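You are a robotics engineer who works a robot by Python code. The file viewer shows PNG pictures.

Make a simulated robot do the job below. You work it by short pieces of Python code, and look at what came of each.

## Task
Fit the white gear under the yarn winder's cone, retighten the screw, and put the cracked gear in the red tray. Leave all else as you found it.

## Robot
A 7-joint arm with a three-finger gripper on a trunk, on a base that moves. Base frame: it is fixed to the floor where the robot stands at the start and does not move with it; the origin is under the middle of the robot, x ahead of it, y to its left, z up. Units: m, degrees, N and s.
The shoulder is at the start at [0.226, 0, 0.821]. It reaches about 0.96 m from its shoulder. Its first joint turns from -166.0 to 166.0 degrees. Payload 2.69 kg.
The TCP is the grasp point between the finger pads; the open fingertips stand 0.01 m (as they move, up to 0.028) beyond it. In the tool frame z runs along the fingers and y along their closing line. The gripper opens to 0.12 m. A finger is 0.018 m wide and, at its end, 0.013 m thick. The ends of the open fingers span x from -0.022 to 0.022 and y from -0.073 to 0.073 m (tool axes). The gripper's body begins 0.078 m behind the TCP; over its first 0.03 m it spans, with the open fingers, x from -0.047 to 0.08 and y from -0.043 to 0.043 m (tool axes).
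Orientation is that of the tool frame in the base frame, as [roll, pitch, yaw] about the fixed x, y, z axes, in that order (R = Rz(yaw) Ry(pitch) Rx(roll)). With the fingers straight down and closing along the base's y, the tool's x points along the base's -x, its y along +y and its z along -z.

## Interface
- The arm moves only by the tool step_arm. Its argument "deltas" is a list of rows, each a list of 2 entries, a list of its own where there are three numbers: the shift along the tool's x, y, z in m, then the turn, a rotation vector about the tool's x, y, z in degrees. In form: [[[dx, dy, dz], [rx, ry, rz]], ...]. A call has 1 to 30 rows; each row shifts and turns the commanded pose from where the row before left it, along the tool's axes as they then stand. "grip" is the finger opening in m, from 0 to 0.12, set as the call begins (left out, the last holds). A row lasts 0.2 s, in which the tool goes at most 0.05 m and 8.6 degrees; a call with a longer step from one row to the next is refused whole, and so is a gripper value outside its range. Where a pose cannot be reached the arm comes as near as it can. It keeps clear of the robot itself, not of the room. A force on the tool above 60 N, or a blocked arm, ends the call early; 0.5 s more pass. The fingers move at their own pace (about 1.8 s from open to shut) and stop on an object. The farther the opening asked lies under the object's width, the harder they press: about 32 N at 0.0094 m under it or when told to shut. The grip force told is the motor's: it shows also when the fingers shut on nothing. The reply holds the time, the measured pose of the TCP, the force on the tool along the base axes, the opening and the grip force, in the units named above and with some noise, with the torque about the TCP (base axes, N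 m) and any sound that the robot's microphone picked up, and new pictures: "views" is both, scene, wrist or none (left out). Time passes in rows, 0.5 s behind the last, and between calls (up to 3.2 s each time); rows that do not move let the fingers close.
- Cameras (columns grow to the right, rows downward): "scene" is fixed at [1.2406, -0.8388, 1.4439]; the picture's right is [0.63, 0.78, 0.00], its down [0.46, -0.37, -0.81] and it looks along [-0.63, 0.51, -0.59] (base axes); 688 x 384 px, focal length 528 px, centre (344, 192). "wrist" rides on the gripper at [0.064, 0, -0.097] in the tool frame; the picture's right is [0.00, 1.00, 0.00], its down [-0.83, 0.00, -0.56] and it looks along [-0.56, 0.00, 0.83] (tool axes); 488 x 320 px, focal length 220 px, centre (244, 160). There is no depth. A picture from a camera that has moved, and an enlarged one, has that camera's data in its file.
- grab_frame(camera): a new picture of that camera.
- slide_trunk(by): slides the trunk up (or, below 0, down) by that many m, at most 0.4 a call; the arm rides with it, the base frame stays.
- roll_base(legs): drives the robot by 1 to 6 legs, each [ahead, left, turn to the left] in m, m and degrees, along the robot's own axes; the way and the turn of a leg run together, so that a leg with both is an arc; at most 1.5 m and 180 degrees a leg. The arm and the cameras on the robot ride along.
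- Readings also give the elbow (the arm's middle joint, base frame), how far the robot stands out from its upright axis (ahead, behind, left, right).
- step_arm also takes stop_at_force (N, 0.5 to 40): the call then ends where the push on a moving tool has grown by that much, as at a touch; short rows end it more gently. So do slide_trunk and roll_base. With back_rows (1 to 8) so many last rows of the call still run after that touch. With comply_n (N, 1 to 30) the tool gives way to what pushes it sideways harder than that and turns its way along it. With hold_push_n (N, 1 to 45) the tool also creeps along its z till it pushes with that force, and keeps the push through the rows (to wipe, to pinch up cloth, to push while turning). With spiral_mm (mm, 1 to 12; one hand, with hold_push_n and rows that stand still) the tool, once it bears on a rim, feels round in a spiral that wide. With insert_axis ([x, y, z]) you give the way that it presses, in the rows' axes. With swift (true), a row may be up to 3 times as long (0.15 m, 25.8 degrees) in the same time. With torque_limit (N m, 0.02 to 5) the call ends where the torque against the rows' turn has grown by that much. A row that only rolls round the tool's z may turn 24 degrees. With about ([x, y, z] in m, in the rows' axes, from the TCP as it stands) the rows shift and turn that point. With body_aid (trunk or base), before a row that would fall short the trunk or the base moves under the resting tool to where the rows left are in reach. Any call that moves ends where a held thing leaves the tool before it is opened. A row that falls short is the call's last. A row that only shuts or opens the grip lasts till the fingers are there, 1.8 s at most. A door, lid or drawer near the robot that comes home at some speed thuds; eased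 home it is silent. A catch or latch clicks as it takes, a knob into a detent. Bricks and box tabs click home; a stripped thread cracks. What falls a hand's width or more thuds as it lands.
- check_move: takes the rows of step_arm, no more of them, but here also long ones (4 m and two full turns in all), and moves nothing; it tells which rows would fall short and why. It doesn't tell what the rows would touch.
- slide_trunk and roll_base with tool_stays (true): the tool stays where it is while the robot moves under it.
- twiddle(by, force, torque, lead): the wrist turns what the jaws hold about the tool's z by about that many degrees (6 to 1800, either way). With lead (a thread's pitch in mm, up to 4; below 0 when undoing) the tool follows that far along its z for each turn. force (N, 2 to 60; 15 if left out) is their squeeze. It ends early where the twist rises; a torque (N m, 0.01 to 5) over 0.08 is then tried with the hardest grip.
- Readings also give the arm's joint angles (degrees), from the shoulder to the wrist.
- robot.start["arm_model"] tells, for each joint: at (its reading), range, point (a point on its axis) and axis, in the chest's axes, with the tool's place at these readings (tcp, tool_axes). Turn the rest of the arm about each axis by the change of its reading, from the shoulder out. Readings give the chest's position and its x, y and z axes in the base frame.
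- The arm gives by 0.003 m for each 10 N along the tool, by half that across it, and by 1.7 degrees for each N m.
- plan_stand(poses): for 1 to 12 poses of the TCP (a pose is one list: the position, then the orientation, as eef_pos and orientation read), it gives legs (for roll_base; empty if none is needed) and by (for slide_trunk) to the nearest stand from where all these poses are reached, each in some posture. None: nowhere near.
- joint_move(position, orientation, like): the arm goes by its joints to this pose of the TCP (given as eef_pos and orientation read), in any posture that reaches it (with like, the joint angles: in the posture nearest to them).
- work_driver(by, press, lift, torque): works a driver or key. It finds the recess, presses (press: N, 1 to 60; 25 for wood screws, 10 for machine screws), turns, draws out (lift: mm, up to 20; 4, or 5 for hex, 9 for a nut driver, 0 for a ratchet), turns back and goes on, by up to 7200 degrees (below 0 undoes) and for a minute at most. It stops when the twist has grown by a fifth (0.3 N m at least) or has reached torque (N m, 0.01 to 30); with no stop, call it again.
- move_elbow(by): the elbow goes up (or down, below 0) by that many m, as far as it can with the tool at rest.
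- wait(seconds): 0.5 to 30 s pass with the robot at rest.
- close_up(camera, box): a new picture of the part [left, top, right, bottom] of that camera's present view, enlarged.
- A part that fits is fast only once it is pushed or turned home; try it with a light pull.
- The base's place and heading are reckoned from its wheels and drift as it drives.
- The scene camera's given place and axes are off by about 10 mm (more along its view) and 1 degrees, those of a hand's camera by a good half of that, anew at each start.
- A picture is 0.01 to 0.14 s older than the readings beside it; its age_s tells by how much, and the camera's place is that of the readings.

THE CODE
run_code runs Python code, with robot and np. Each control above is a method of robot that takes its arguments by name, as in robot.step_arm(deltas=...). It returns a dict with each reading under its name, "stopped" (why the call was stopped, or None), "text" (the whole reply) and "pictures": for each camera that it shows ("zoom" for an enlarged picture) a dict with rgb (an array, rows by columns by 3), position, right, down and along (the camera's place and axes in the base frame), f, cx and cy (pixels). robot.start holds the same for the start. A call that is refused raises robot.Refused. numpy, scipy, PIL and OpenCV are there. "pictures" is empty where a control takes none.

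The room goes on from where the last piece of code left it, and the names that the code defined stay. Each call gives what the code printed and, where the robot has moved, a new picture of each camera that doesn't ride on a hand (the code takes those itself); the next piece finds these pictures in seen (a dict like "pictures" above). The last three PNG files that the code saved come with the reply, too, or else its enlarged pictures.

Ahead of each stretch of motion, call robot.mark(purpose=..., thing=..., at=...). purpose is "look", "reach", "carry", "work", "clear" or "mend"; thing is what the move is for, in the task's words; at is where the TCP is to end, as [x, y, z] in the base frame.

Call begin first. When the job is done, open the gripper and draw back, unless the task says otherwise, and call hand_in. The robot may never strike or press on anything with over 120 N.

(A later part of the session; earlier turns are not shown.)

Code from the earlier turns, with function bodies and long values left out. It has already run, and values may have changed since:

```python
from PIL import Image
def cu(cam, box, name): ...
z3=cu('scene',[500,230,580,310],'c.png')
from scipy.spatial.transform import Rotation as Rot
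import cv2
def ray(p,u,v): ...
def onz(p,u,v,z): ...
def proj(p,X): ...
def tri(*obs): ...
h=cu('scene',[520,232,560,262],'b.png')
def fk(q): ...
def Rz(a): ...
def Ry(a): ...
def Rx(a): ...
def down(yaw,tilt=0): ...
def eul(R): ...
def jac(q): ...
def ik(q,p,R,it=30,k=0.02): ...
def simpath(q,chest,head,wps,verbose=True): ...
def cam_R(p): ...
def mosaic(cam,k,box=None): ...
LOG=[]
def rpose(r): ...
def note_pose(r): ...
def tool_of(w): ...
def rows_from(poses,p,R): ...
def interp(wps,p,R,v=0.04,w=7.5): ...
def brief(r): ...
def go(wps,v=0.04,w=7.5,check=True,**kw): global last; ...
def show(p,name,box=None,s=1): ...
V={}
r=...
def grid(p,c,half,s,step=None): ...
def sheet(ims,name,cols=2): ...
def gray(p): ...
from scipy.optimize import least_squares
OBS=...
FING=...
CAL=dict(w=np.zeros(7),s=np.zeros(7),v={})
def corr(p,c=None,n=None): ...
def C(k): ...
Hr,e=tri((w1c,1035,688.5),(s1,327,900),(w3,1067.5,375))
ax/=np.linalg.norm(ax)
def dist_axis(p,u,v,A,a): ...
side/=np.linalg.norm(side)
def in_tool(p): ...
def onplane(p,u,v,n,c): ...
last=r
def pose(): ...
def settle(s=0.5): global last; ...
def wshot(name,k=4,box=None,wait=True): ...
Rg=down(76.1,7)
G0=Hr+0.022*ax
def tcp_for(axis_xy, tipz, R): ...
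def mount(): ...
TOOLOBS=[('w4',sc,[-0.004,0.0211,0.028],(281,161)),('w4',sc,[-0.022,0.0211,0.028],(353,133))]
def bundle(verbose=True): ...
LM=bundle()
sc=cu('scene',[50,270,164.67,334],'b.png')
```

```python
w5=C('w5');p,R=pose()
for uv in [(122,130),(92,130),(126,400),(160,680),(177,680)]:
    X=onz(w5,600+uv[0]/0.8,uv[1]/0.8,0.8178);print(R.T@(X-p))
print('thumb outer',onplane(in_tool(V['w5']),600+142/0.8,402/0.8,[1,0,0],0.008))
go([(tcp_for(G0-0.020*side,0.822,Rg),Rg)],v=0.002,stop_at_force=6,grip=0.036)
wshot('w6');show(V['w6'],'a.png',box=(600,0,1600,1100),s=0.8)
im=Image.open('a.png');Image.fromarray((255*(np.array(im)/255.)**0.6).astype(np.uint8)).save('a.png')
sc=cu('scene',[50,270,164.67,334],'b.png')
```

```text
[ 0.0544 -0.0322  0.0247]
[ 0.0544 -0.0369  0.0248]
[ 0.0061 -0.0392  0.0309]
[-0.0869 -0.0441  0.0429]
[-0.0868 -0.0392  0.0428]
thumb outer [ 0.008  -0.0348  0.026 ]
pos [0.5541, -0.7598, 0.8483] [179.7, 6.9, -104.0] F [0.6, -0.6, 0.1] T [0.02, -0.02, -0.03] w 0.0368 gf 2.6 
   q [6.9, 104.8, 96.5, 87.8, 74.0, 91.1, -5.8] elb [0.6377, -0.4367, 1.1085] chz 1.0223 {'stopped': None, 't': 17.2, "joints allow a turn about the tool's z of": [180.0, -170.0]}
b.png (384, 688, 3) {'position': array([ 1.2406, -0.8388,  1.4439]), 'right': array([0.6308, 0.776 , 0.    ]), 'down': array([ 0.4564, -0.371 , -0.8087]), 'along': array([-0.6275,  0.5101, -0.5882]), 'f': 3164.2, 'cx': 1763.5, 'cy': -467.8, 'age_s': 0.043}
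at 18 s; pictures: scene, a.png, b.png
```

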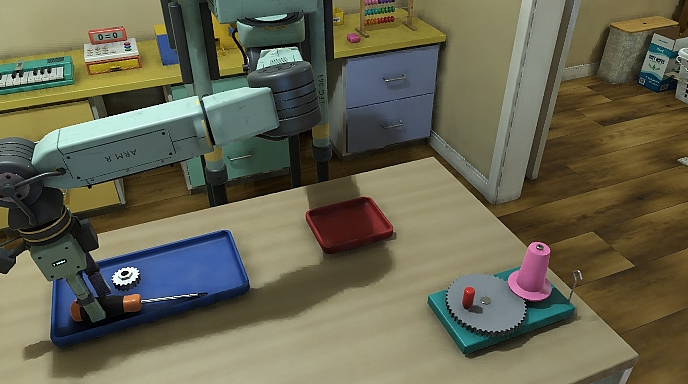

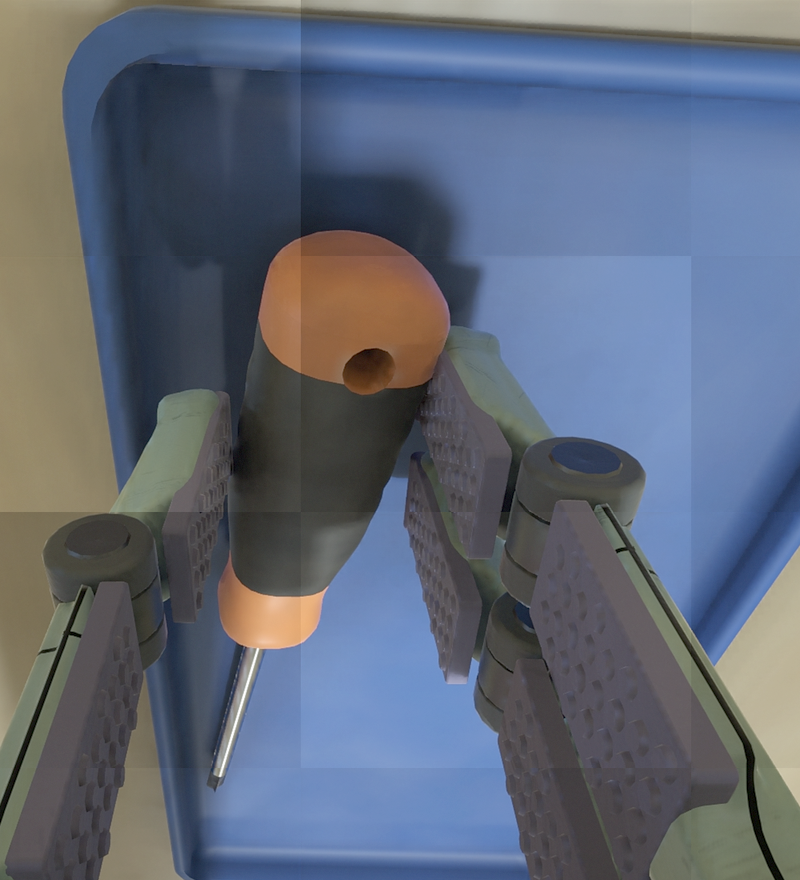

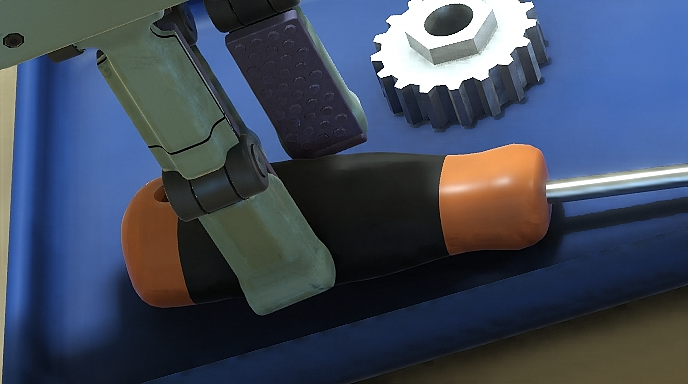

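```python
Rg=down(70,7);G1=G0-0.0205*side
go([(tcp_for(G1,0.8098,Rg),Rg)],v=0.004,stop_at_force=6)
def grip(w,n=1):
    global last
    last=robot.step_arm(deltas=[[[0,0,0],[0,0,0]]]*n,grip=w);brief(last);return last
if not last['stopped']:
    grip(0.0)
wshot('w7');show(V['w7'],'a.png',box=(600,0,1600,1100),s=0.8)
sc=cu('scene',[50,260,222,356],'b.png')
PICK=pose();print(PICK)
```

```text
pos [0.5534, -0.7597, 0.8466] [-179.9, 6.8, -106.0] F [0.1, -0.9, -0.6] T [-0.01, 0.0, 0.01] w 0.0358 gf 0.7 
   q [6.9, 104.6, 96.6, 88.2, 74.7, 90.8, -4.0] elb [0.6392, -0.4394, 1.1058] chz 1.0222 {'stopped': "stopped in row 3: the force on the tool changed by as much as was asked; the commanded pose now lies on the row's line, as far along as the tool got", 't': 18.9, "joints allow a turn about the tool's z of": [170.0, -170.0], 'stopped in row 3': "the force on the tool changed by as much as was asked; the commanded pose now lies on the row's line, as far along as the tool got"}
b.png (384, 688, 3) {'position': array([ 1.2406, -0.8388,  1.4439]), 'right': array([0.6308, 0.776 , 0.    ]), 'down': array([ 0.4564, -0.371 , -0.8087]), 'along': array([-0.6275,  0.5101, -0.5882]), 'f': 2110.1, 'cx': 1176.0, 'cy': -272.0, 'age_s': 0.034}
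(array([ 0.5538, -0.7594,  0.8465]), array([[-0.2742, -0.9611,  0.0336],
       [-0.9544,  0.2762,  0.1136],
       [-0.1184, -0.0009, -0.993 ]]))
at 19 s; pictures: scene, a.png, b.png
```

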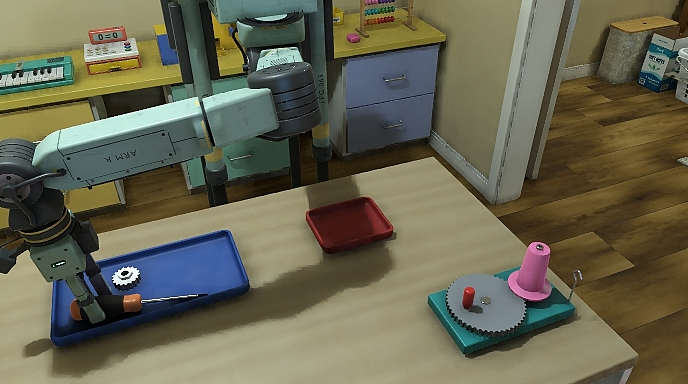

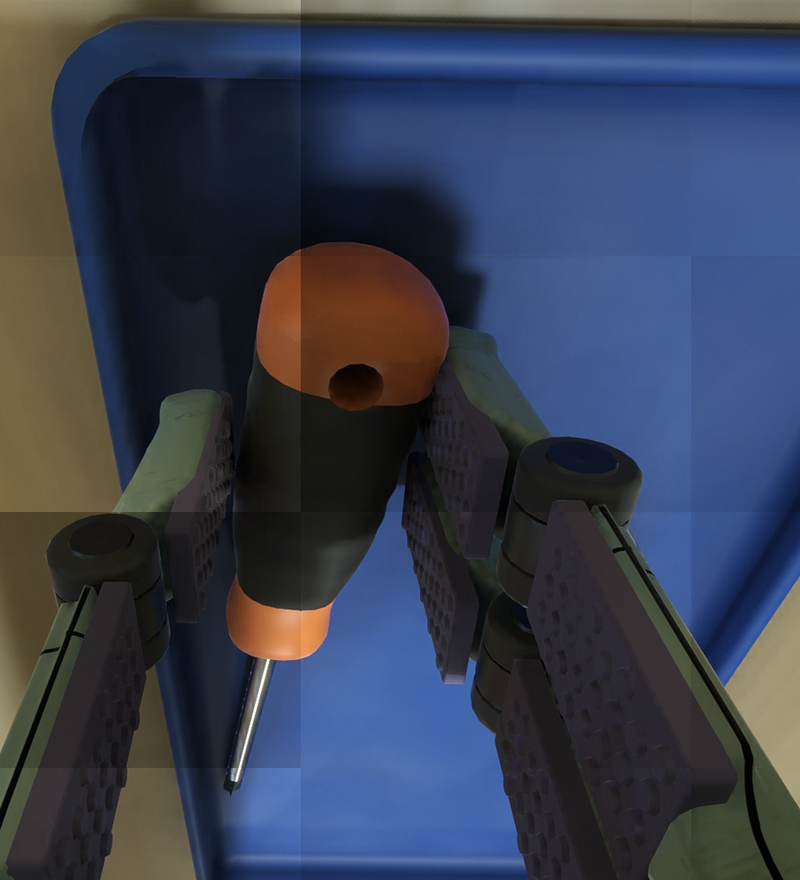

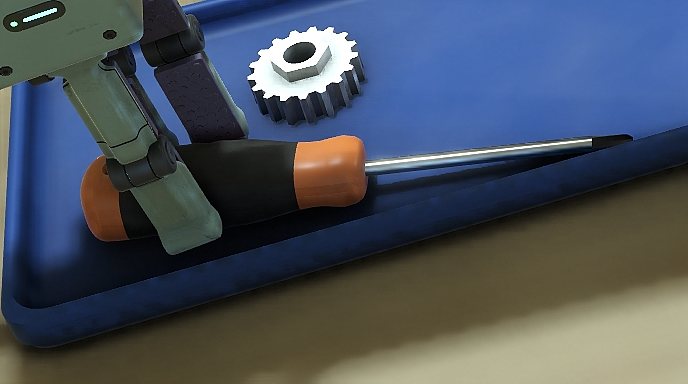

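```python
w7=C('w7')
A=onz(w7,600+351/0.8,335/0.8,0.8215);B=onz(w7,600+230/0.8,796/0.8,0.810);d=(B-A)/np.linalg.norm(B-A);hd=np.degrees(np.arctan2(d[1],d[0]));print(A,B,hd)
G2=B-0.166*d;print(G2,G1)
Rg=down(hd,7)
p,R=pose()
go([(tcp_for(G2,0.819,Rg),Rg),(tcp_for(G2,0.8098,Rg),Rg)],v=0.004,w=3,stop_at_force=6,grip=0.040)
if not last['stopped']:
    grip(0.0)
wshot('w7');show(V['w7'],'a.png',box=(600,0,1600,1100),s=0.8)
sc=cu('scene',[50,260,222,356],'b.png')
PICK=pose();print(PICK)
```

```text
[ 0.5439 -0.7775  0.8215] [ 0.6273 -0.6077  0.81  ] 63.839058803800775
[ 0.5542 -0.7564  0.8201] [ 0.5532 -0.7574  0.8199]
pos [0.5538, -0.7586, 0.8364] [180.0, 6.8, -115.9] F [-0.3, -0.6, 0.0] T [-0.02, 0.0, -0.01] w 0.0398 gf 0.1 
   q [6.6, 103.7, 96.8, 89.5, 76.7, 90.3, 4.8] elb [0.6403, -0.4409, 1.1023] chz 1.0223 {'stopped': None, 't': 21.2, "joints allow a turn about the tool's z of": [160.0, -180.0]}
pos [0.5534, -0.7591, 0.8364] [180.0, 6.7, -115.9] F [-0.2, -0.1, 0.4] T [0.01, 0.04, -0.01] w 0.0335 gf 31.7 
   q [6.7, 103.7, 96.8, 89.4, 76.7, 90.3, 4.7] elb [0.6403, -0.4409, 1.1023] chz 1.0223 {'stopped': None, 't': 22.2, 'mean force': [-0.32, -0.19, 0.1], "joints allow a turn about the tool's z of": [160.0, -180.0]}
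b.png (384, 688, 3) {'position': array([ 1.2406, -0.8388,  1.4439]), 'right': array([0.6308, 0.776 , 0.    ]), 'down': array([ 0.4564, -0.371 , -0.8087]), 'along': array([-0.6275,  0.5101, -0.5882]), 'f': 2110.1, 'cx': 1176.0, 'cy': -272.0, 'age_s': 0.037}
(array([ 0.5537, -0.7584,  0.8368]), array([[-0.4342, -0.8994,  0.0508],
       [-0.8932,  0.4371,  0.1058],
       [-0.1174,  0.0005, -0.9931]]))
at 23 s; pictures: scene, a.png, b.png
```

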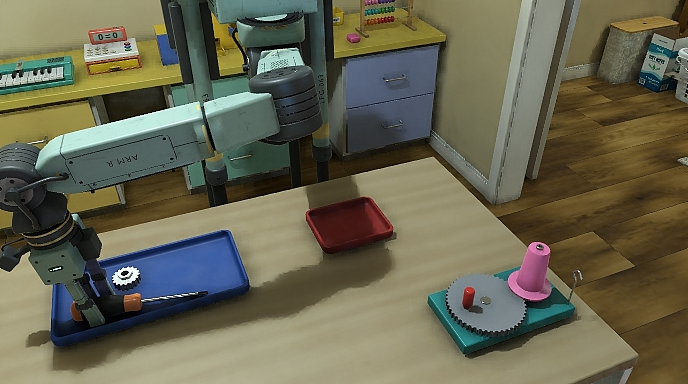

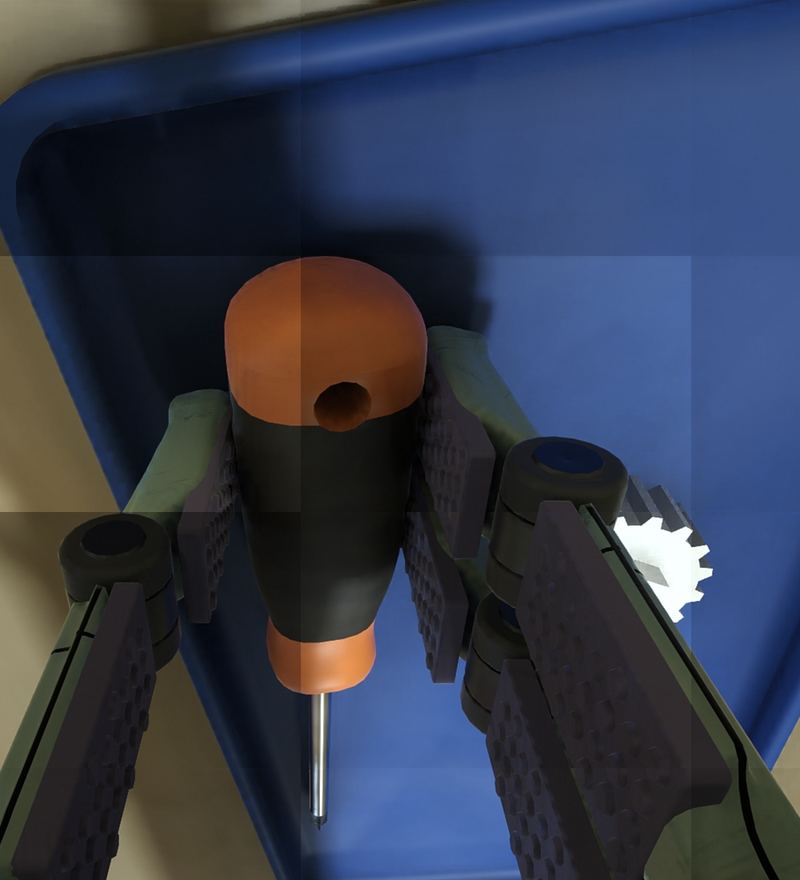

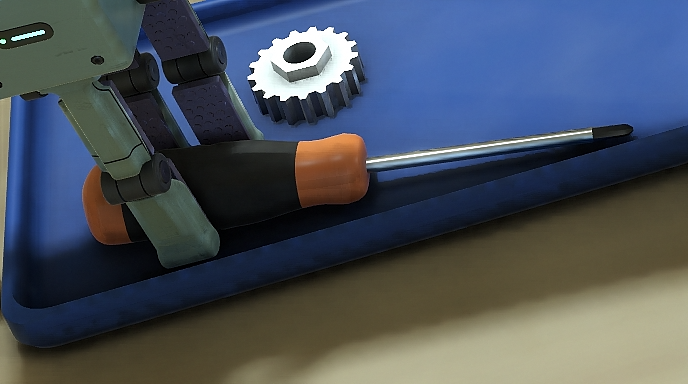

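```python
sc['cam']='scene'
w7=C('w7');scc=corr(sc);p,R=V['w7']['tool']
Xt,e=tri((w7,600+319.5/0.8,830/0.8),(scc,633,128));TIP=R.T@(Xt-p);print(TIP,e)
Xh,e=tri((w7,600+321/0.8,612/0.8),(scc,299,175));print(R.T@(Xh-p),e)
DA=TIP-R.T@(Xh-p);DA/=np.linalg.norm(DA);print(DA,np.degrees(np.arctan2(-DA[0],DA[2])))
hc=corr(h)
for z in (0.925,0.935):
    print(onz(hc,347,179,z), onz(corr(z3),295,263,z-0.085))
c=onz(hc,347,179,0.93)
for uv in [(328,163),(367,166),(366,195),(327,191)]:
    d=onz(hc,*uv,0.93)-c;print(np.degrees(np.arctan2(d[1],d[0])),np.linalg.norm(d))
t1=cu('wrist',[230,245,270,271],'a.png')
show(h,'b.png',box=(270,130,430,260),s=5)
q=np.array(last['joint angles']);chest=np.array(last['chest position'])
wps=[('lift',p+[0,0,0.06],R),('mid',[0.76,-0.50,1.06],down(20,50)),('over',[0.96,-0.21,1.12],down(-15,80))]
wps+=[('y%d'%y,[0.96,-0.21,1.095],down(y,80)) for y in (-30,-45,-60,-30,0,20,40,60,70)]
simpath(q,chest,-16.6,wps)
```

```text
[-0.165   0.0034  0.046 ] [0.0002, 0.0002]
[-0.0404 -0.0001  0.0217] [0.0012, 0.0012]
[-0.9812  0.0276  0.1908] 78.99466053039356
[ 0.9615 -0.2196  0.925 ] [ 0.9605 -0.2146  0.84  ]
[ 0.9666 -0.2311  0.935 ] [ 0.9649 -0.2246  0.85  ]
166.78930847966038 0.0030660166618723486
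87.64914097393525 0.0037219011421783296
-13.210691520341609 0.003048426641254536
-94.05082984487677 0.0035622669308594777
a.png (320, 488, 3) {'position': array([ 0.5211, -0.8254,  0.9264]), 'right': array([-0.9016,  0.4324,  0.0002]), 'down': array([0.3292, 0.6859, 0.6489]), 'along': array([ 0.2805,  0.5851, -0.7609]), 'f': 2690.7, 'cx': 170.8, 'cy': -1035.6, 'age_s': 0.046}
lift [  6. 107.  92.  88.  73.  95.   6.] err 0.000 0.0 dq 3 elbow [ 0.64 -0.43  1.13]
mid [-36. 123.  78. 117. 100. 108.  66.] err 0.000 0.0 dq 7 elbow [ 0.62 -0.2   1.23]
over [-90.  94.  71. 116. 129.  39. 131.] err 0.000 0.0 dq 11 elbow [0.47 0.07 1.06]
y-30 [-95. 102.  81. 109.  85.  14. 170.] err 0.000 0.0 dq 24 elbow [0.44 0.07 1.1 ]
y-45 [-72.  63.  40.  98.  89.  63. 172.] err 0.000 29.9 dq 23 elbow [ 0.54 -0.01  0.88]
y-60 [-53.  61.  14.  83.  89.  88. 172.] err 0.000 44.7 dq 10 elbow [ 0.6  -0.08  0.88]
y-30 [-86.  77.  62. 109. 102.  41. 172.] err 0.000 39.5 dq 12 elbow [0.48 0.05 0.95]
y0 [-81.  82.  67. 121. 150.  64. 122.] err 0.000 0.0 dq 13 elbow [0.52 0.04 0.99]
y20 [-72.  92.  73. 119. 159.  87. 105.] err 0.000 0.0 dq 8 elbow [0.56 0.01 1.04]
y40 [-61. 103.  82. 109. 156. 106.  90.] err 0.000 0.0 dq 7 elbow [ 0.6  -0.05  1.11]
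y60 [-49. 115.  97.  94. 140. 115.  76.] err 0.005 1.1 dq 9 elbow [ 0.63 -0.12  1.17]
y70 [-40. 122. 111.  84. 126. 115.  69.] err 0.003 0.8 dq 8 elbow [ 0.63 -0.18  1.2 ]
at 23 s; pictures: a.png, b.png
```

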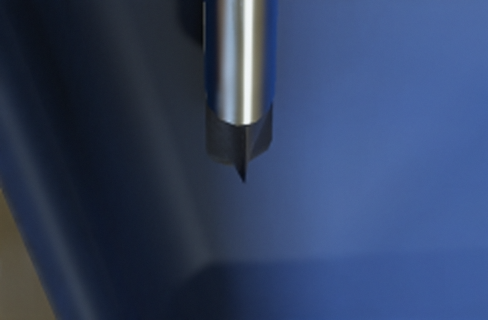

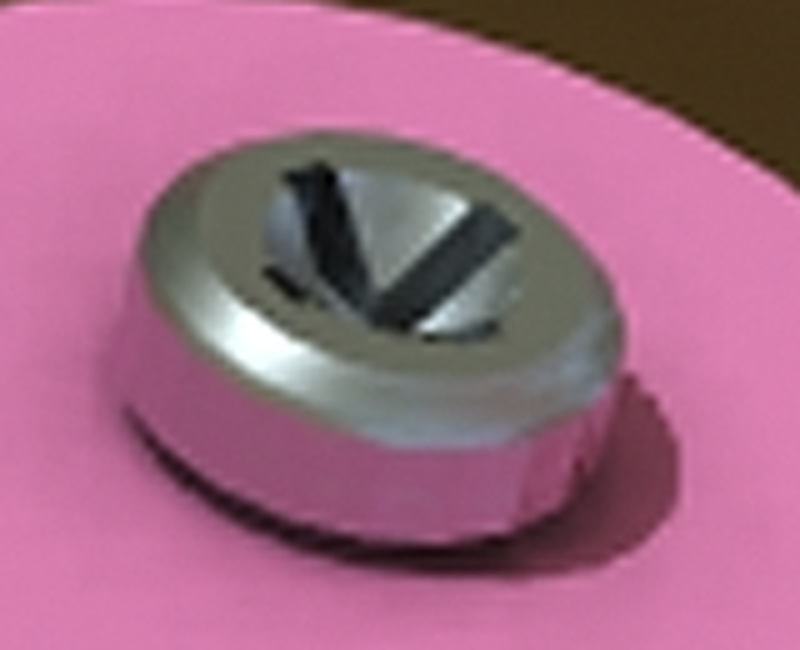

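```python
def drv_R(psi,DA):
    R=down(psi,79);a=R@DA;v=np.cross(a,[0,0,-1]);return Rot.from_rotvec(v/np.linalg.norm(v)*np.arcsin(np.linalg.norm(v))).as_matrix()@R
def drv(tip,psi):
    R=drv_R(psi,DA);return np.array(tip)-R@TIP,R
S=np.array([0.963,-0.223,0.928])
robot.mark(purpose='carry',thing='screwdriver',at=drv(S,-10)[0].tolist())
p,R=pose()
go([(p+[0,0,0.015],R,0.015),(p+[0.005,0.005,0.06],R,0.025),([0.75,-0.52,1.04],down(25,45)),drv([0.905,-0.285,0.965],-2)])
wshot('w8');show(V['w8'],'a.png',s=0.7)
```

```text
would fall short: row 19, 20, 21 (row 19: joint 4 at its end (1 is at the shoulder); short by 0.01 m and 1.0 degrees; the last pose is in reach with the trunk moved by -0.15 m; with body_aid the robot looks for a place from which the rows are in reach)
Traceback (most recent call last):
  File "code22", line 9, in <module>
    go([(p+[0,0,0.015],R,0.015),(p+[0.005,0.005,0.06],R,0.025),([0.75,-0.52,1.04],down(25,45)),drv([0.905,-0.285,0.965],-2)])
    ~~^^^^^^^^^^^^^^^^^^^^^^^^^^^^^^^^^^^^^^^^^^^^^^^^^^^^^^^^^^^^^^^^^^^^^^^^^^^^^^^^^^^^^^^^^^^^^^^^^^^^^^^^^^^^^^^^^^^^^^^
  File "code10", line 51, in go
    if 'row' in str(c.get('would fall short','')): print(c['text']);raise RuntimeError('short')
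                                                                    ^^^^^^^^^^^^^^^^^^^^^^^^^^^
RuntimeError: short
at 23 s; pictures: scene
```

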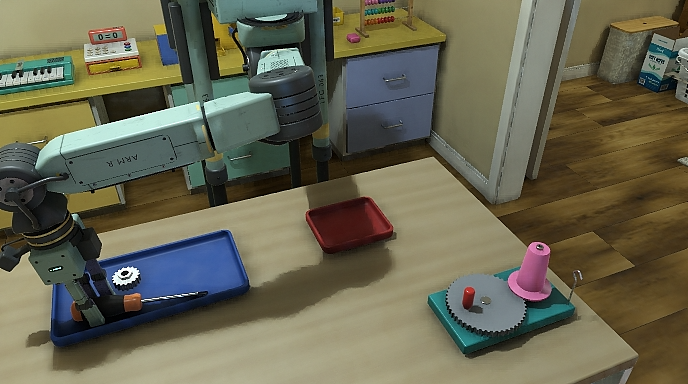

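```python
def chk(wps,v=0.04,w=7.5):
    p,R=pose();rows=rows_from(interp(wps,p,R,v,w),p,R);print(len(rows),robot.check_move(deltas=rows)['text'])
path=[(p+[0,0,0.015],R,0.015),(p+[0.005,0.005,0.06],R,0.025),([0.80,-0.54,1.04],down(25,45)),drv([0.95,-0.30,0.965],-5)]
chk(path)
chk(path[1:]+[drv(S+[0,0,0.01],-10),drv(S,-10),drv(S,20),drv(S,60)],v=0.08,w=15)
```

```text
21 every row is in reach
20 every row is in reach
at 23 s; pictures: scene
```

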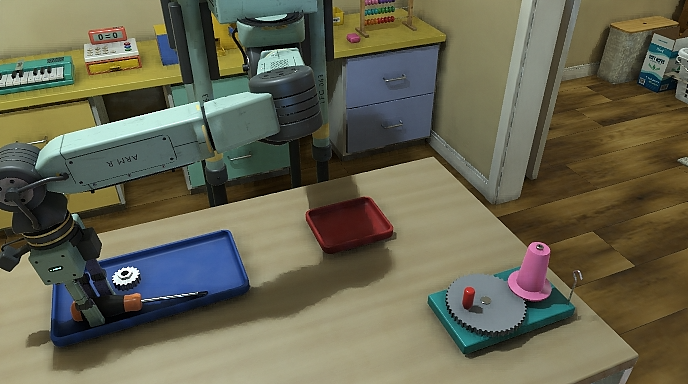

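```python
robot.mark(purpose='carry',thing='screwdriver',at=drv(S,-10)[0].tolist())
go(path[:3])
wshot('w8');show(V['w8'],'a.png',s=0.7)
if last['elbow'][2]>1.05:
    go(path[3:])
    wshot('w9');show(V['w9'],'b.png',s=0.7)
```

```text
pos [0.7983, -0.5422, 1.0425] [179.4, 45.3, -155.7] F [0.6, -0.8, -1.8] T [0.0, 0.02, 0.0] w 0.0335 gf 32.0 
   q [-26.0, 120.7, 85.7, 102.7, 99.9, 107.8, 67.4] elb [0.6409, -0.249, 1.2069] chz 1.0215 {'stopped': None, 't': 25.8, "joints allow a turn about the tool's z of": [100.0, -240.0]}
pos [0.8238, -0.2956, 0.8502] [-176.7, 57.1, 178.3] F [0.2, 0.3, -1.1] T [0.03, 0.02, 0.01] w 0.0335 gf 31.4 
   q [-83.1, 102.3, 103.0, 142.3, 154.1, 63.4, 83.2] elb [0.503, 0.0444, 1.0856] chz 1.0207 {'stopped': None, 't': 28.3, "joints allow a turn about the tool's z of": [30.0, -320.0]}
at 29 s; pictures: scene, a.png, b.png
```

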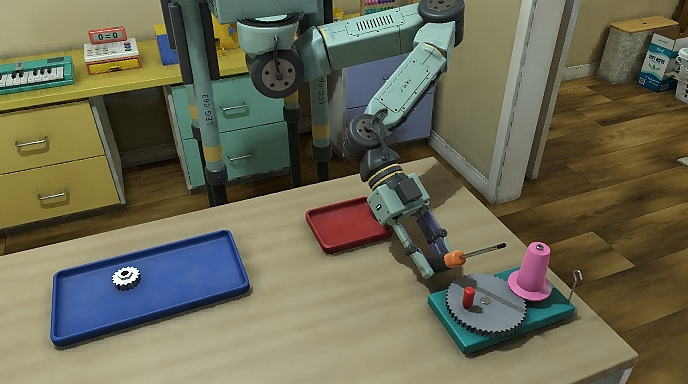

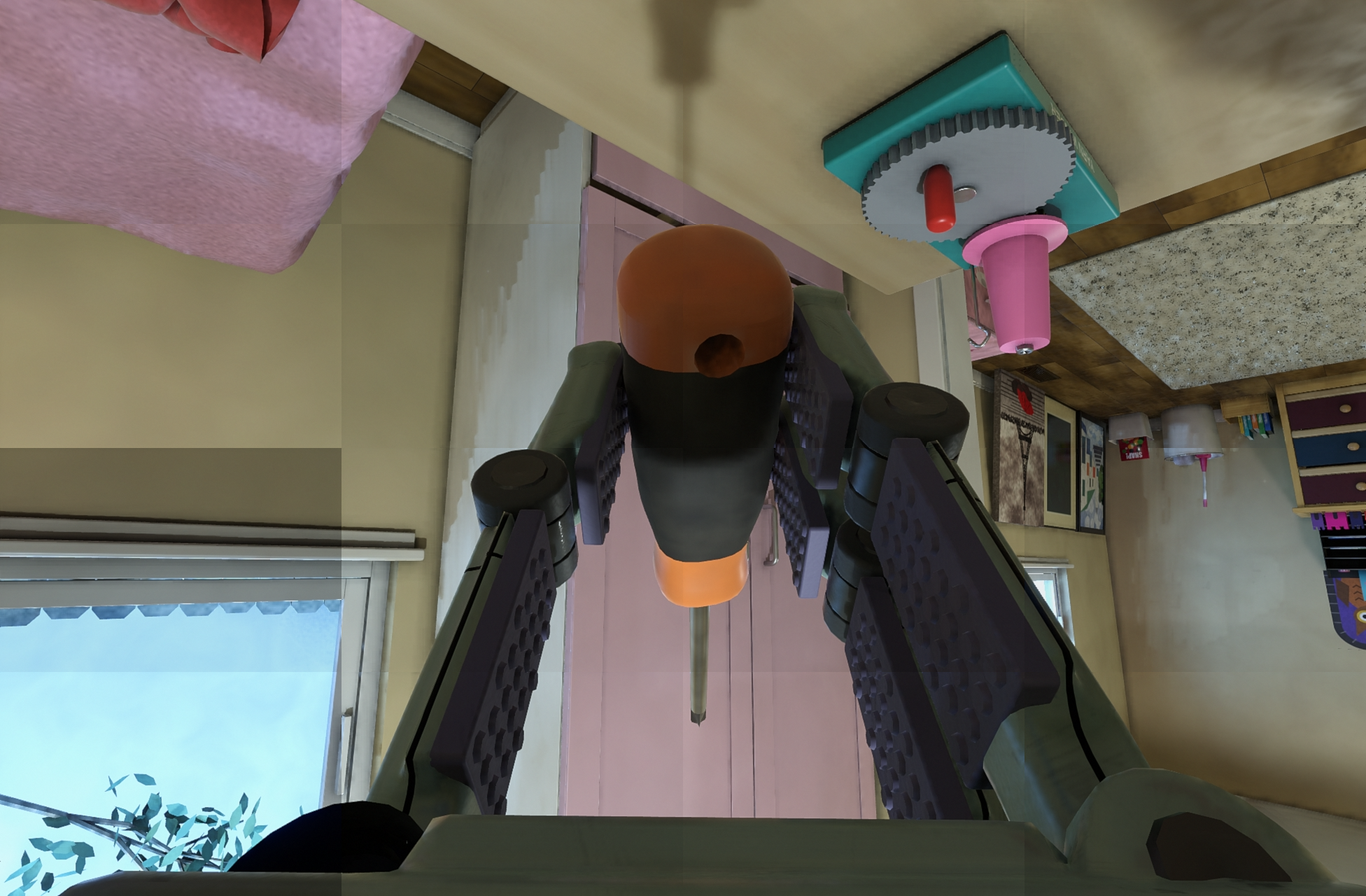

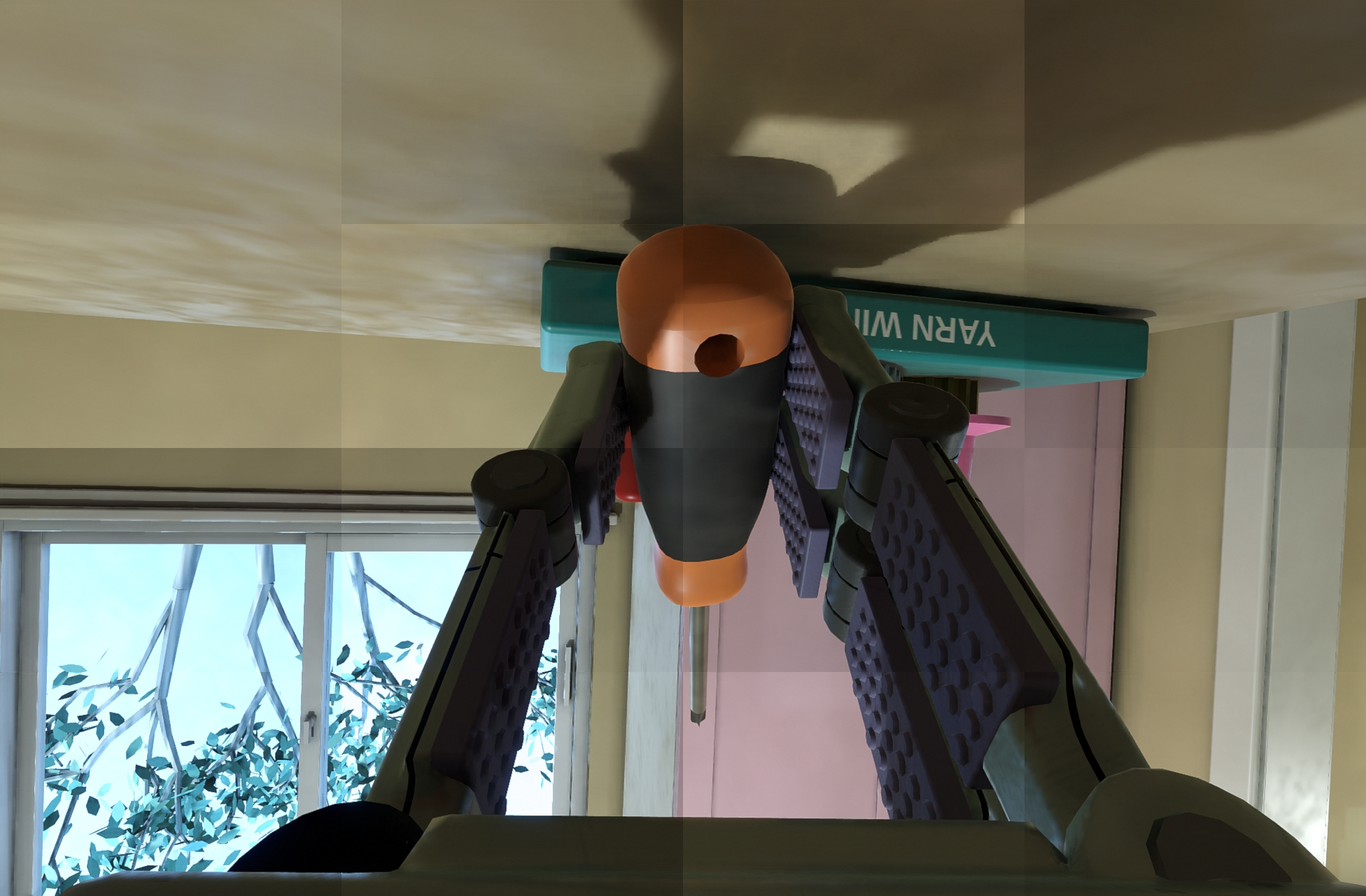

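```python
V['s2']=mosaic('scene',4,[344,192,688,384]);print(V['s2']['cx'],V['s2']['cy'])
A=gray(V['s1']);B=gray(V['s2'])
for (x,y) in [(2160,610),(1860,1010),(2280,850)]:
    print(cv2.phaseCorrelate(A[y-50:y+50,x-50:x+50].copy(),B[y-384-50:y-384+50,x-1376-50:x-1376+50].copy(),cv2.createHanningWindow((100,100),cv2.CV_32F)))
sheet([grid(V['w8'],(1463,490),(40,35),6,10),grid(V['w8'],(1378,277),(40,35),6,10),grid(V['w8'],(1444,80),(40,35),6,10),
       grid(V['s1'],(2160,605),(40,35),6,10),grid(V['s1'],(1944,815),(40,35),6,10),grid(V['s1'],(1723,810),(40,35),6,10)],'a.png',3)
sheet([grid(V['w8'],(1268,415),(40,35),6,10),grid(V['w8'],(1185,225),(40,35),6,10),grid(V['w8'],(1590,295),(40,35),6,10),
       grid(V['s1'],(2540,1040),(40,35),6,10),grid(V['s1'],(1860,1010),(40,35),6,10),grid(V['s2'],(630,215),(40,35),6,10)],'b.png',3)
t1=cu('wrist',[234,246,264,266],'c.png')
```

```text
0.0 0.0
((-0.019321806293113752, 0.007177747086437591), 1.002385342168808)
((0.04330257468937049, 0.047267085107989715), 0.9948572380542755)
((0.019903728221812855, 0.04313107066715105), 0.9950723667144775)
crop origin 1423 455 scale 6
crop origin 1338 242 scale 6
crop origin 1404 45 scale 6
crop origin 2120 570 scale 6
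crop origin 1904 780 scale 6
crop origin 1683 775 scale 6
crop origin 1228 380 scale 6
crop origin 1145 190 scale 6
crop origin 1550 260 scale 6
crop origin 2500 1005 scale 6
crop origin 1820 975 scale 6
crop origin 590 180 scale 6
c.png (320, 488, 3) {'position': array([ 0.7089, -0.2876,  0.8503]), 'right': array([ 0.0722,  0.9968, -0.0344]), 'down': array([-0.012 ,  0.0355,  0.9993]), 'along': array([ 0.9973, -0.0717,  0.0145]), 'f': 3528.8, 'cx': 164.0, 'cy': -1376.0, 'age_s': 0.047}
at 29 s; pictures: a.png, b.png, c.png
```

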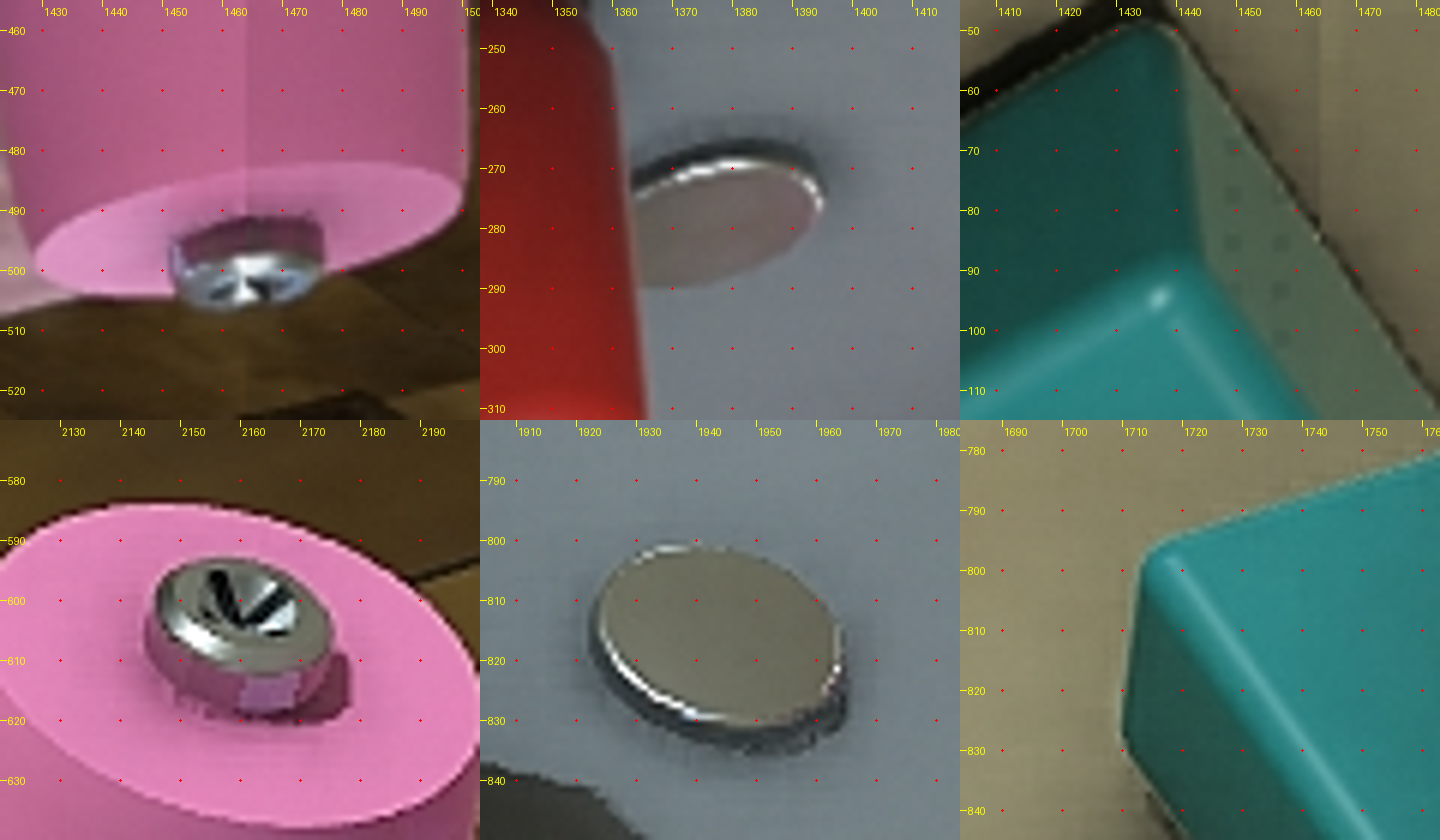

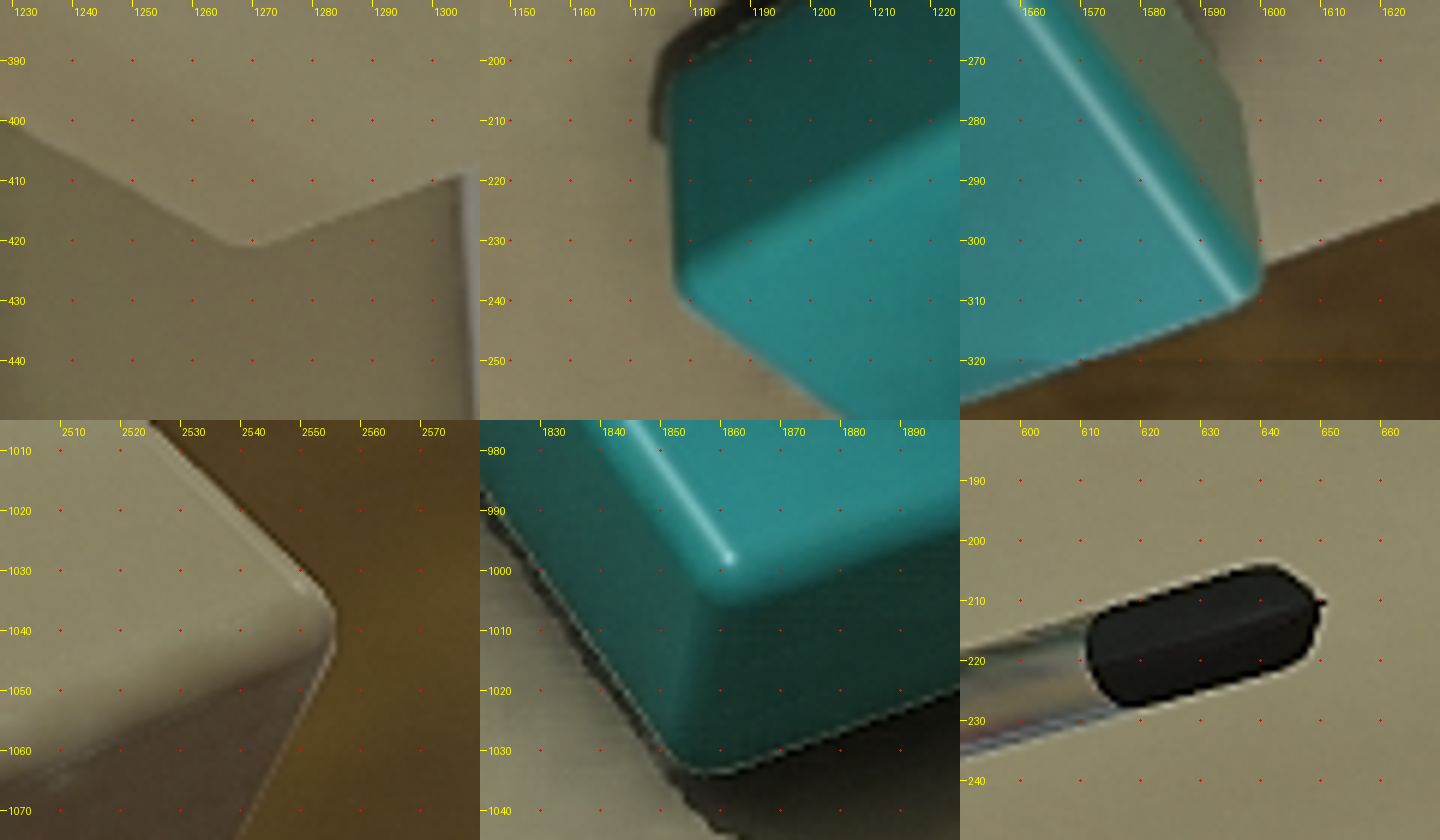

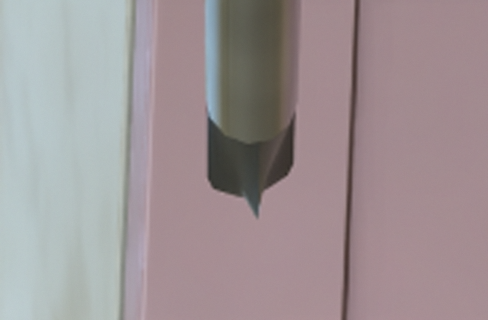

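```python
OBS['screw']={'w8':(1464.6,502.3),'s1':(2160.7,600.8)}
OBS['ctop']={'w8':(1464.4,493.2),'s1':(2158.5,610.7)}
OBS['axle']={'w8':(1375.5,279.3),'s1':(1943.5,815.5)}
OBS['wA']['w8']=(1438.5,92);OBS['wA']['s1']=(1716,799)
OBS['wB']={'w8':(1180,237.5),'s1':(1860,1001.5)}
OBS['tc2']={'w8':(1269.5,421),'s1':(2553,1036)}
LM=bundle()
S=LM['screw'].copy()
p,R=pose();Xt,e=tri((C('w9'),698.5/0.7,723/0.7),(C('s2'),650.5,210.5));print(R.T@(Xt-p),e,TIP)
hc=corr(h);P=[onz(hc,*uv,S[2]) for uv in [(332,164),(369.4,172.6),(366,197),(326,186)]]
print([np.degrees(np.arctan2(*(P[i]-P[i+2])[1::-1])) for i in (0,1)])
def drv_R(psi,DA):
    R=down(psi+180,-79);a=R@DA;assert a[2]<-0.99
    v=np.cross(a,[0,0,-1]);return Rot.from_rotvec(v/np.linalg.norm(v)*np.arcsin(np.linalg.norm(v))).as_matrix()@R
def clearance(wps,pts,v=0.04,w=7.5):
    p,R=pose()
    for i,(pi,Ri) in enumerate(interp(wps,p,R,v,w)):
        print(i,*[(k,(pi+Ri@np.array(x)).round(3).tolist()) for k,x in pts.items()])
pe,Re=drv(S+[0,0,0.035],-27)
Rm=down(-15,68)@Rz(-90)
path=[(p+[0.003,0,0.06],R,0.03),([0.90,-0.27,1.07],Rm),(pe,Re)]
clearance(path,dict(tip=TIP,butt=[0.045,0,0.005],cam=[0.085,0,-0.1]),w=8.4)
chk(path,w=8.4)
chk(path+[drv(S,-30),drv(S,0),drv(S,30),drv(S,60)],v=0.08,w=15)
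q=np.array(last['joint angles'])
simpath(q,chest,-16.6,[('p',w_[0],w_[1]) for w_ in path+[drv(S,-30),drv(S,0),drv(S,30),drv(S,60)]])
```

```text
cost 5.077827486547139 
w [-0.004  -0.0006 -0.002   0.0017 -0.0032 -0.004  -0.0028] [0.0006 0.0005 0.0007 0.0032 0.0031 0.0025 0.003 ] 
s [ 0.0146 -0.0105  0.0147  0.0084  0.0012  0.0039  0.001 ] toolobs [-0.0568  0.142  -0.2862  0.2069]
bore [ 0.5142 -0.6981  0.8243] [0.0007 0.0007 0.0011] {'w1': [0.1, 0.0], 'w2': [-0.0, -0.0], 's1': [-0.1, -0.0]}
hole [ 0.5646 -0.7853  0.836 ] [0.0006 0.0006 0.0009] {'w1': [-0.0, 0.5], 'w2': [0.2, -0.0], 'w3': [-0.0, -0.2], 's1': [0.3, -0.0], 'w4': [0.1, 0.0]}
tip [ 0.6131 -0.601   0.81  ] [0.0007 0.0009 0.0013] {'w1': [0.1, -0.4], 'w2': [-0.4, -0.2], 'w3': [-0.1, 0.1], 's1': [0.2, -0.9], 'w4': [-0.1, -0.1]}
wA [ 0.8651 -0.3396  0.8197] [0.0018 0.0024 0.0026] {'w2': [0.0, 0.1], 's1': [0.1, -0.1], 'w8': [-0.0, -0.1]}
tc [0.5579 0.0042 0.7976] [0.002  0.0067 0.004 ] {'w2': [0.1, 0.1], 's1': [-0.0, 0.2]}
screw [ 0.9603 -0.2135  0.9182] [0.0026 0.0034 0.0023] {'w8': [0.2, 0.3], 's1': [-0.1, 0.6]}
ctop [ 0.9603 -0.213   0.9134] [0.0026 0.0034 0.0023] {'w8': [-0.0, -0.0], 's1': [0.0, -0.0]}
axle [ 0.9361 -0.2906  0.8355] [0.0023 0.0028 0.0026] {'w8': [0.1, 0.1], 's1': [-0.2, 0.4]}
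wB [ 0.9662 -0.372   0.82  ] [0.0023 0.0021 0.0025] {'w8': [-0.1, -0.1], 's1': [0.1, -0.2]}
tc2 [ 1.1276 -0.1698  0.7958] [0.0042 0.0044 0.0037] {'w8': [-0.3, -0.3], 's1': [0.2, -0.5]}
[-0.1647  0.0033  0.0464] [0.0006, 0.0006] [-0.165   0.0034  0.046 ]
[np.float64(161.57777991778107), np.float64(72.75809039808597)]
0 ('tip', [0.954, -0.298, 0.984]) ('butt', [0.805, -0.295, 0.83]) ('cam', [0.696, -0.287, 0.854])
1 ('tip', [0.955, -0.298, 1.004]) ('butt', [0.806, -0.295, 0.85]) ('cam', [0.697, -0.287, 0.874])
2 ('tip', [0.956, -0.298, 1.024]) ('butt', [0.807, -0.295, 0.87]) ('cam', [0.698, -0.287, 0.894])
3 ('tip', [0.963, -0.276, 1.036]) ('butt', [0.814, -0.299, 0.885]) ('cam', [0.704, -0.293, 0.909])
4 ('tip', [0.969, -0.253, 1.046]) ('butt', [0.82, -0.303, 0.901]) ('cam', [0.711, -0.299, 0.925])
5 ('tip', [0.974, -0.231, 1.054]) ('butt', [0.827, -0.306, 0.917]) ('cam', [0.718, -0.305, 0.942])
6 ('tip', [0.978, -0.211, 1.059]) ('butt', [0.835, -0.309, 0.934]) ('cam', [0.725, -0.311, 0.96])
7 ('tip', [0.981, -0.192, 1.062]) ('butt', [0.842, -0.312, 0.952]) ('cam', [0.733, -0.316, 0.979])
8 ('tip', [0.983, -0.174, 1.063]) ('butt', [0.85, -0.314, 0.971]) ('cam', [0.742, -0.32, 0.999])
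9 ('tip', [0.984, -0.159, 1.063]) ('butt', [0.858, -0.315, 0.989]) ('cam', [0.75, -0.324, 1.02])
10 ('tip', [0.985, -0.146, 1.061]) ('butt', [0.867, -0.316, 1.009]) ('cam', [0.76, -0.327, 1.041])
11 ('tip', [0.984, -0.135, 1.058]) ('butt', [0.875, -0.317, 1.028]) ('cam', [0.769, -0.328, 1.063])
12 ('tip', [0.984, -0.127, 1.054]) ('butt', [0.884, -0.316, 1.048]) ('cam', [0.779, -0.329, 1.085])
13 ('tip', [0.983, -0.121, 1.05]) ('butt', [0.893, -0.315, 1.068]) ('cam', [0.788, -0.328, 1.107])
14 ('tip', [0.982, -0.118, 1.033]) ('butt', [0.898, -0.309, 1.079]) ('cam', [0.796, -0.32, 1.124])
15 ('tip', [0.981, -0.117, 1.016]) ('butt', [0.904, -0.303, 1.09]) ('cam', [0.803, -0.31, 1.139])
16 ('tip', [0.979, -0.12, 1.001]) ('butt', [0.91, -0.296, 1.101]) ('cam', [0.811, -0.298, 1.154])
17 ('tip', [0.977, -0.125, 0.987]) ('butt', [0.916, -0.288, 1.111]) ('cam', [0.819, -0.286, 1.168])
18 ('tip', [0.975, -0.132, 0.974]) ('butt', [0.922, -0.279, 1.121]) ('cam', [0.827, -0.272, 1.18])
19 ('tip', [0.972, -0.142, 0.964]) ('butt', [0.928, -0.27, 1.13]) ('cam', [0.835, -0.257, 1.192])
20 ('tip', [0.969, -0.154, 0.957]) ('butt', [0.934, -0.26, 1.139]) ('cam', [0.843, -0.241, 1.202])
21 ('tip', [0.967, -0.167, 0.951]) ('butt', [0.941, -0.249, 1.147]) ('cam', [0.851, -0.225, 1.21])
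22 ('tip', [0.964, -0.182, 0.949]) ('butt', [0.947, -0.238, 1.155]) ('cam', [0.859, -0.208, 1.217])
23 ('tip', [0.962, -0.197, 0.95]) ('butt', [0.953, -0.227, 1.161]) ('cam', [0.866, -0.191, 1.223])
24 ('tip', [0.96, -0.213, 0.953]) ('butt', [0.959, -0.216, 1.167]) ('cam', [0.873, -0.174, 1.226])
25 every row is in reach
23 every row is in reach
p [-86. 105.  92. 142. 142.  63.  89.] err 0.000 0.0 dq 6 elbow [0.49 0.05 1.12]
p [-83.  82.  62. 127. 126.  67.  46.] err 0.000 0.0 dq 5 elbow [0.51 0.05 0.99]
p [-77.  68.  46. 111. 112.  59.  -7.] err 0.000 0.0 dq 5 elbow [0.52 0.02 0.91]
p [-79.  63.  48. 111. 109.  57.  -0.] err 0.000 0.0 dq 3 elbow [0.51 0.01 0.88]
p [-73.  67.  56. 124. 153.  75. -41.] err 0.000 0.0 dq 10 elbow [0.54 0.   0.9 ]
p [-65.  92.  74. 117. 162. 102. -77.] err 0.000 0.1 dq 9 elbow [ 0.6  -0.02  1.04]
p [ -46.  117.   99.   94.  135.  115. -106.] err 0.006 1.4 dq 10 elbow [ 0.63 -0.14  1.18]
at 29 s; pictures: scene
```

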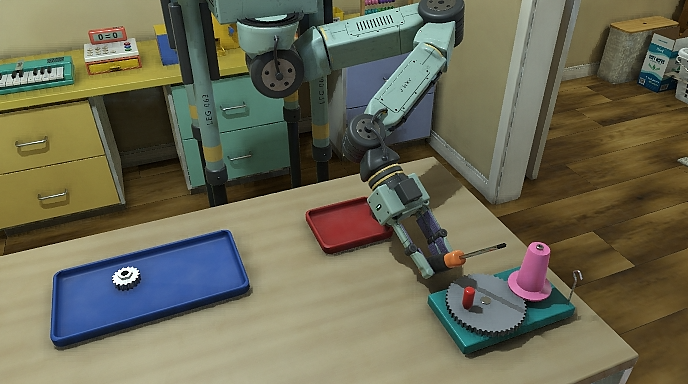

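```python
robot.mark(purpose='mend',thing='screwdriver',at=pe.tolist())
go(path[:2],w=8.4)
if last['elbow'][2]>1.02:
    go(path[2:],w=8.4)
wshot('w10');show(V['w10'],'a.png',s=0.7)
```

```text
pos [0.8986, -0.2711, 1.0696] [-111.6, 0.2, -105.4] F [-0.3, 0.1, -0.4] T [-0.03, 0.02, -0.01] w 0.0335 gf 31.5 
   q [-85.6, 88.2, 65.7, 126.8, 124.8, 60.6, 41.2] elb [0.49, 0.0579, 1.0263] chz 1.0207 {'stopped': None, 't': 32.1, "joints allow a turn about the tool's z of": [80.0, -270.0]}
pos [0.9472, -0.2087, 1.1236] [-173.4, -79.0, -33.6] F [0.7, 1.0, -1.2] T [-0.06, 0.02, 0.04] w 0.0335 gf 32.1 
   q [-78.4, 69.3, 48.0, 111.3, 111.4, 57.2, -8.0] elb [0.5179, 0.0249, 0.9176] chz 1.0207 {'stopped': None, 't': 34.7, "joints allow a turn about the tool's z of": [190.0, -210.0]}
at 35 s; pictures: scene, a.png
```

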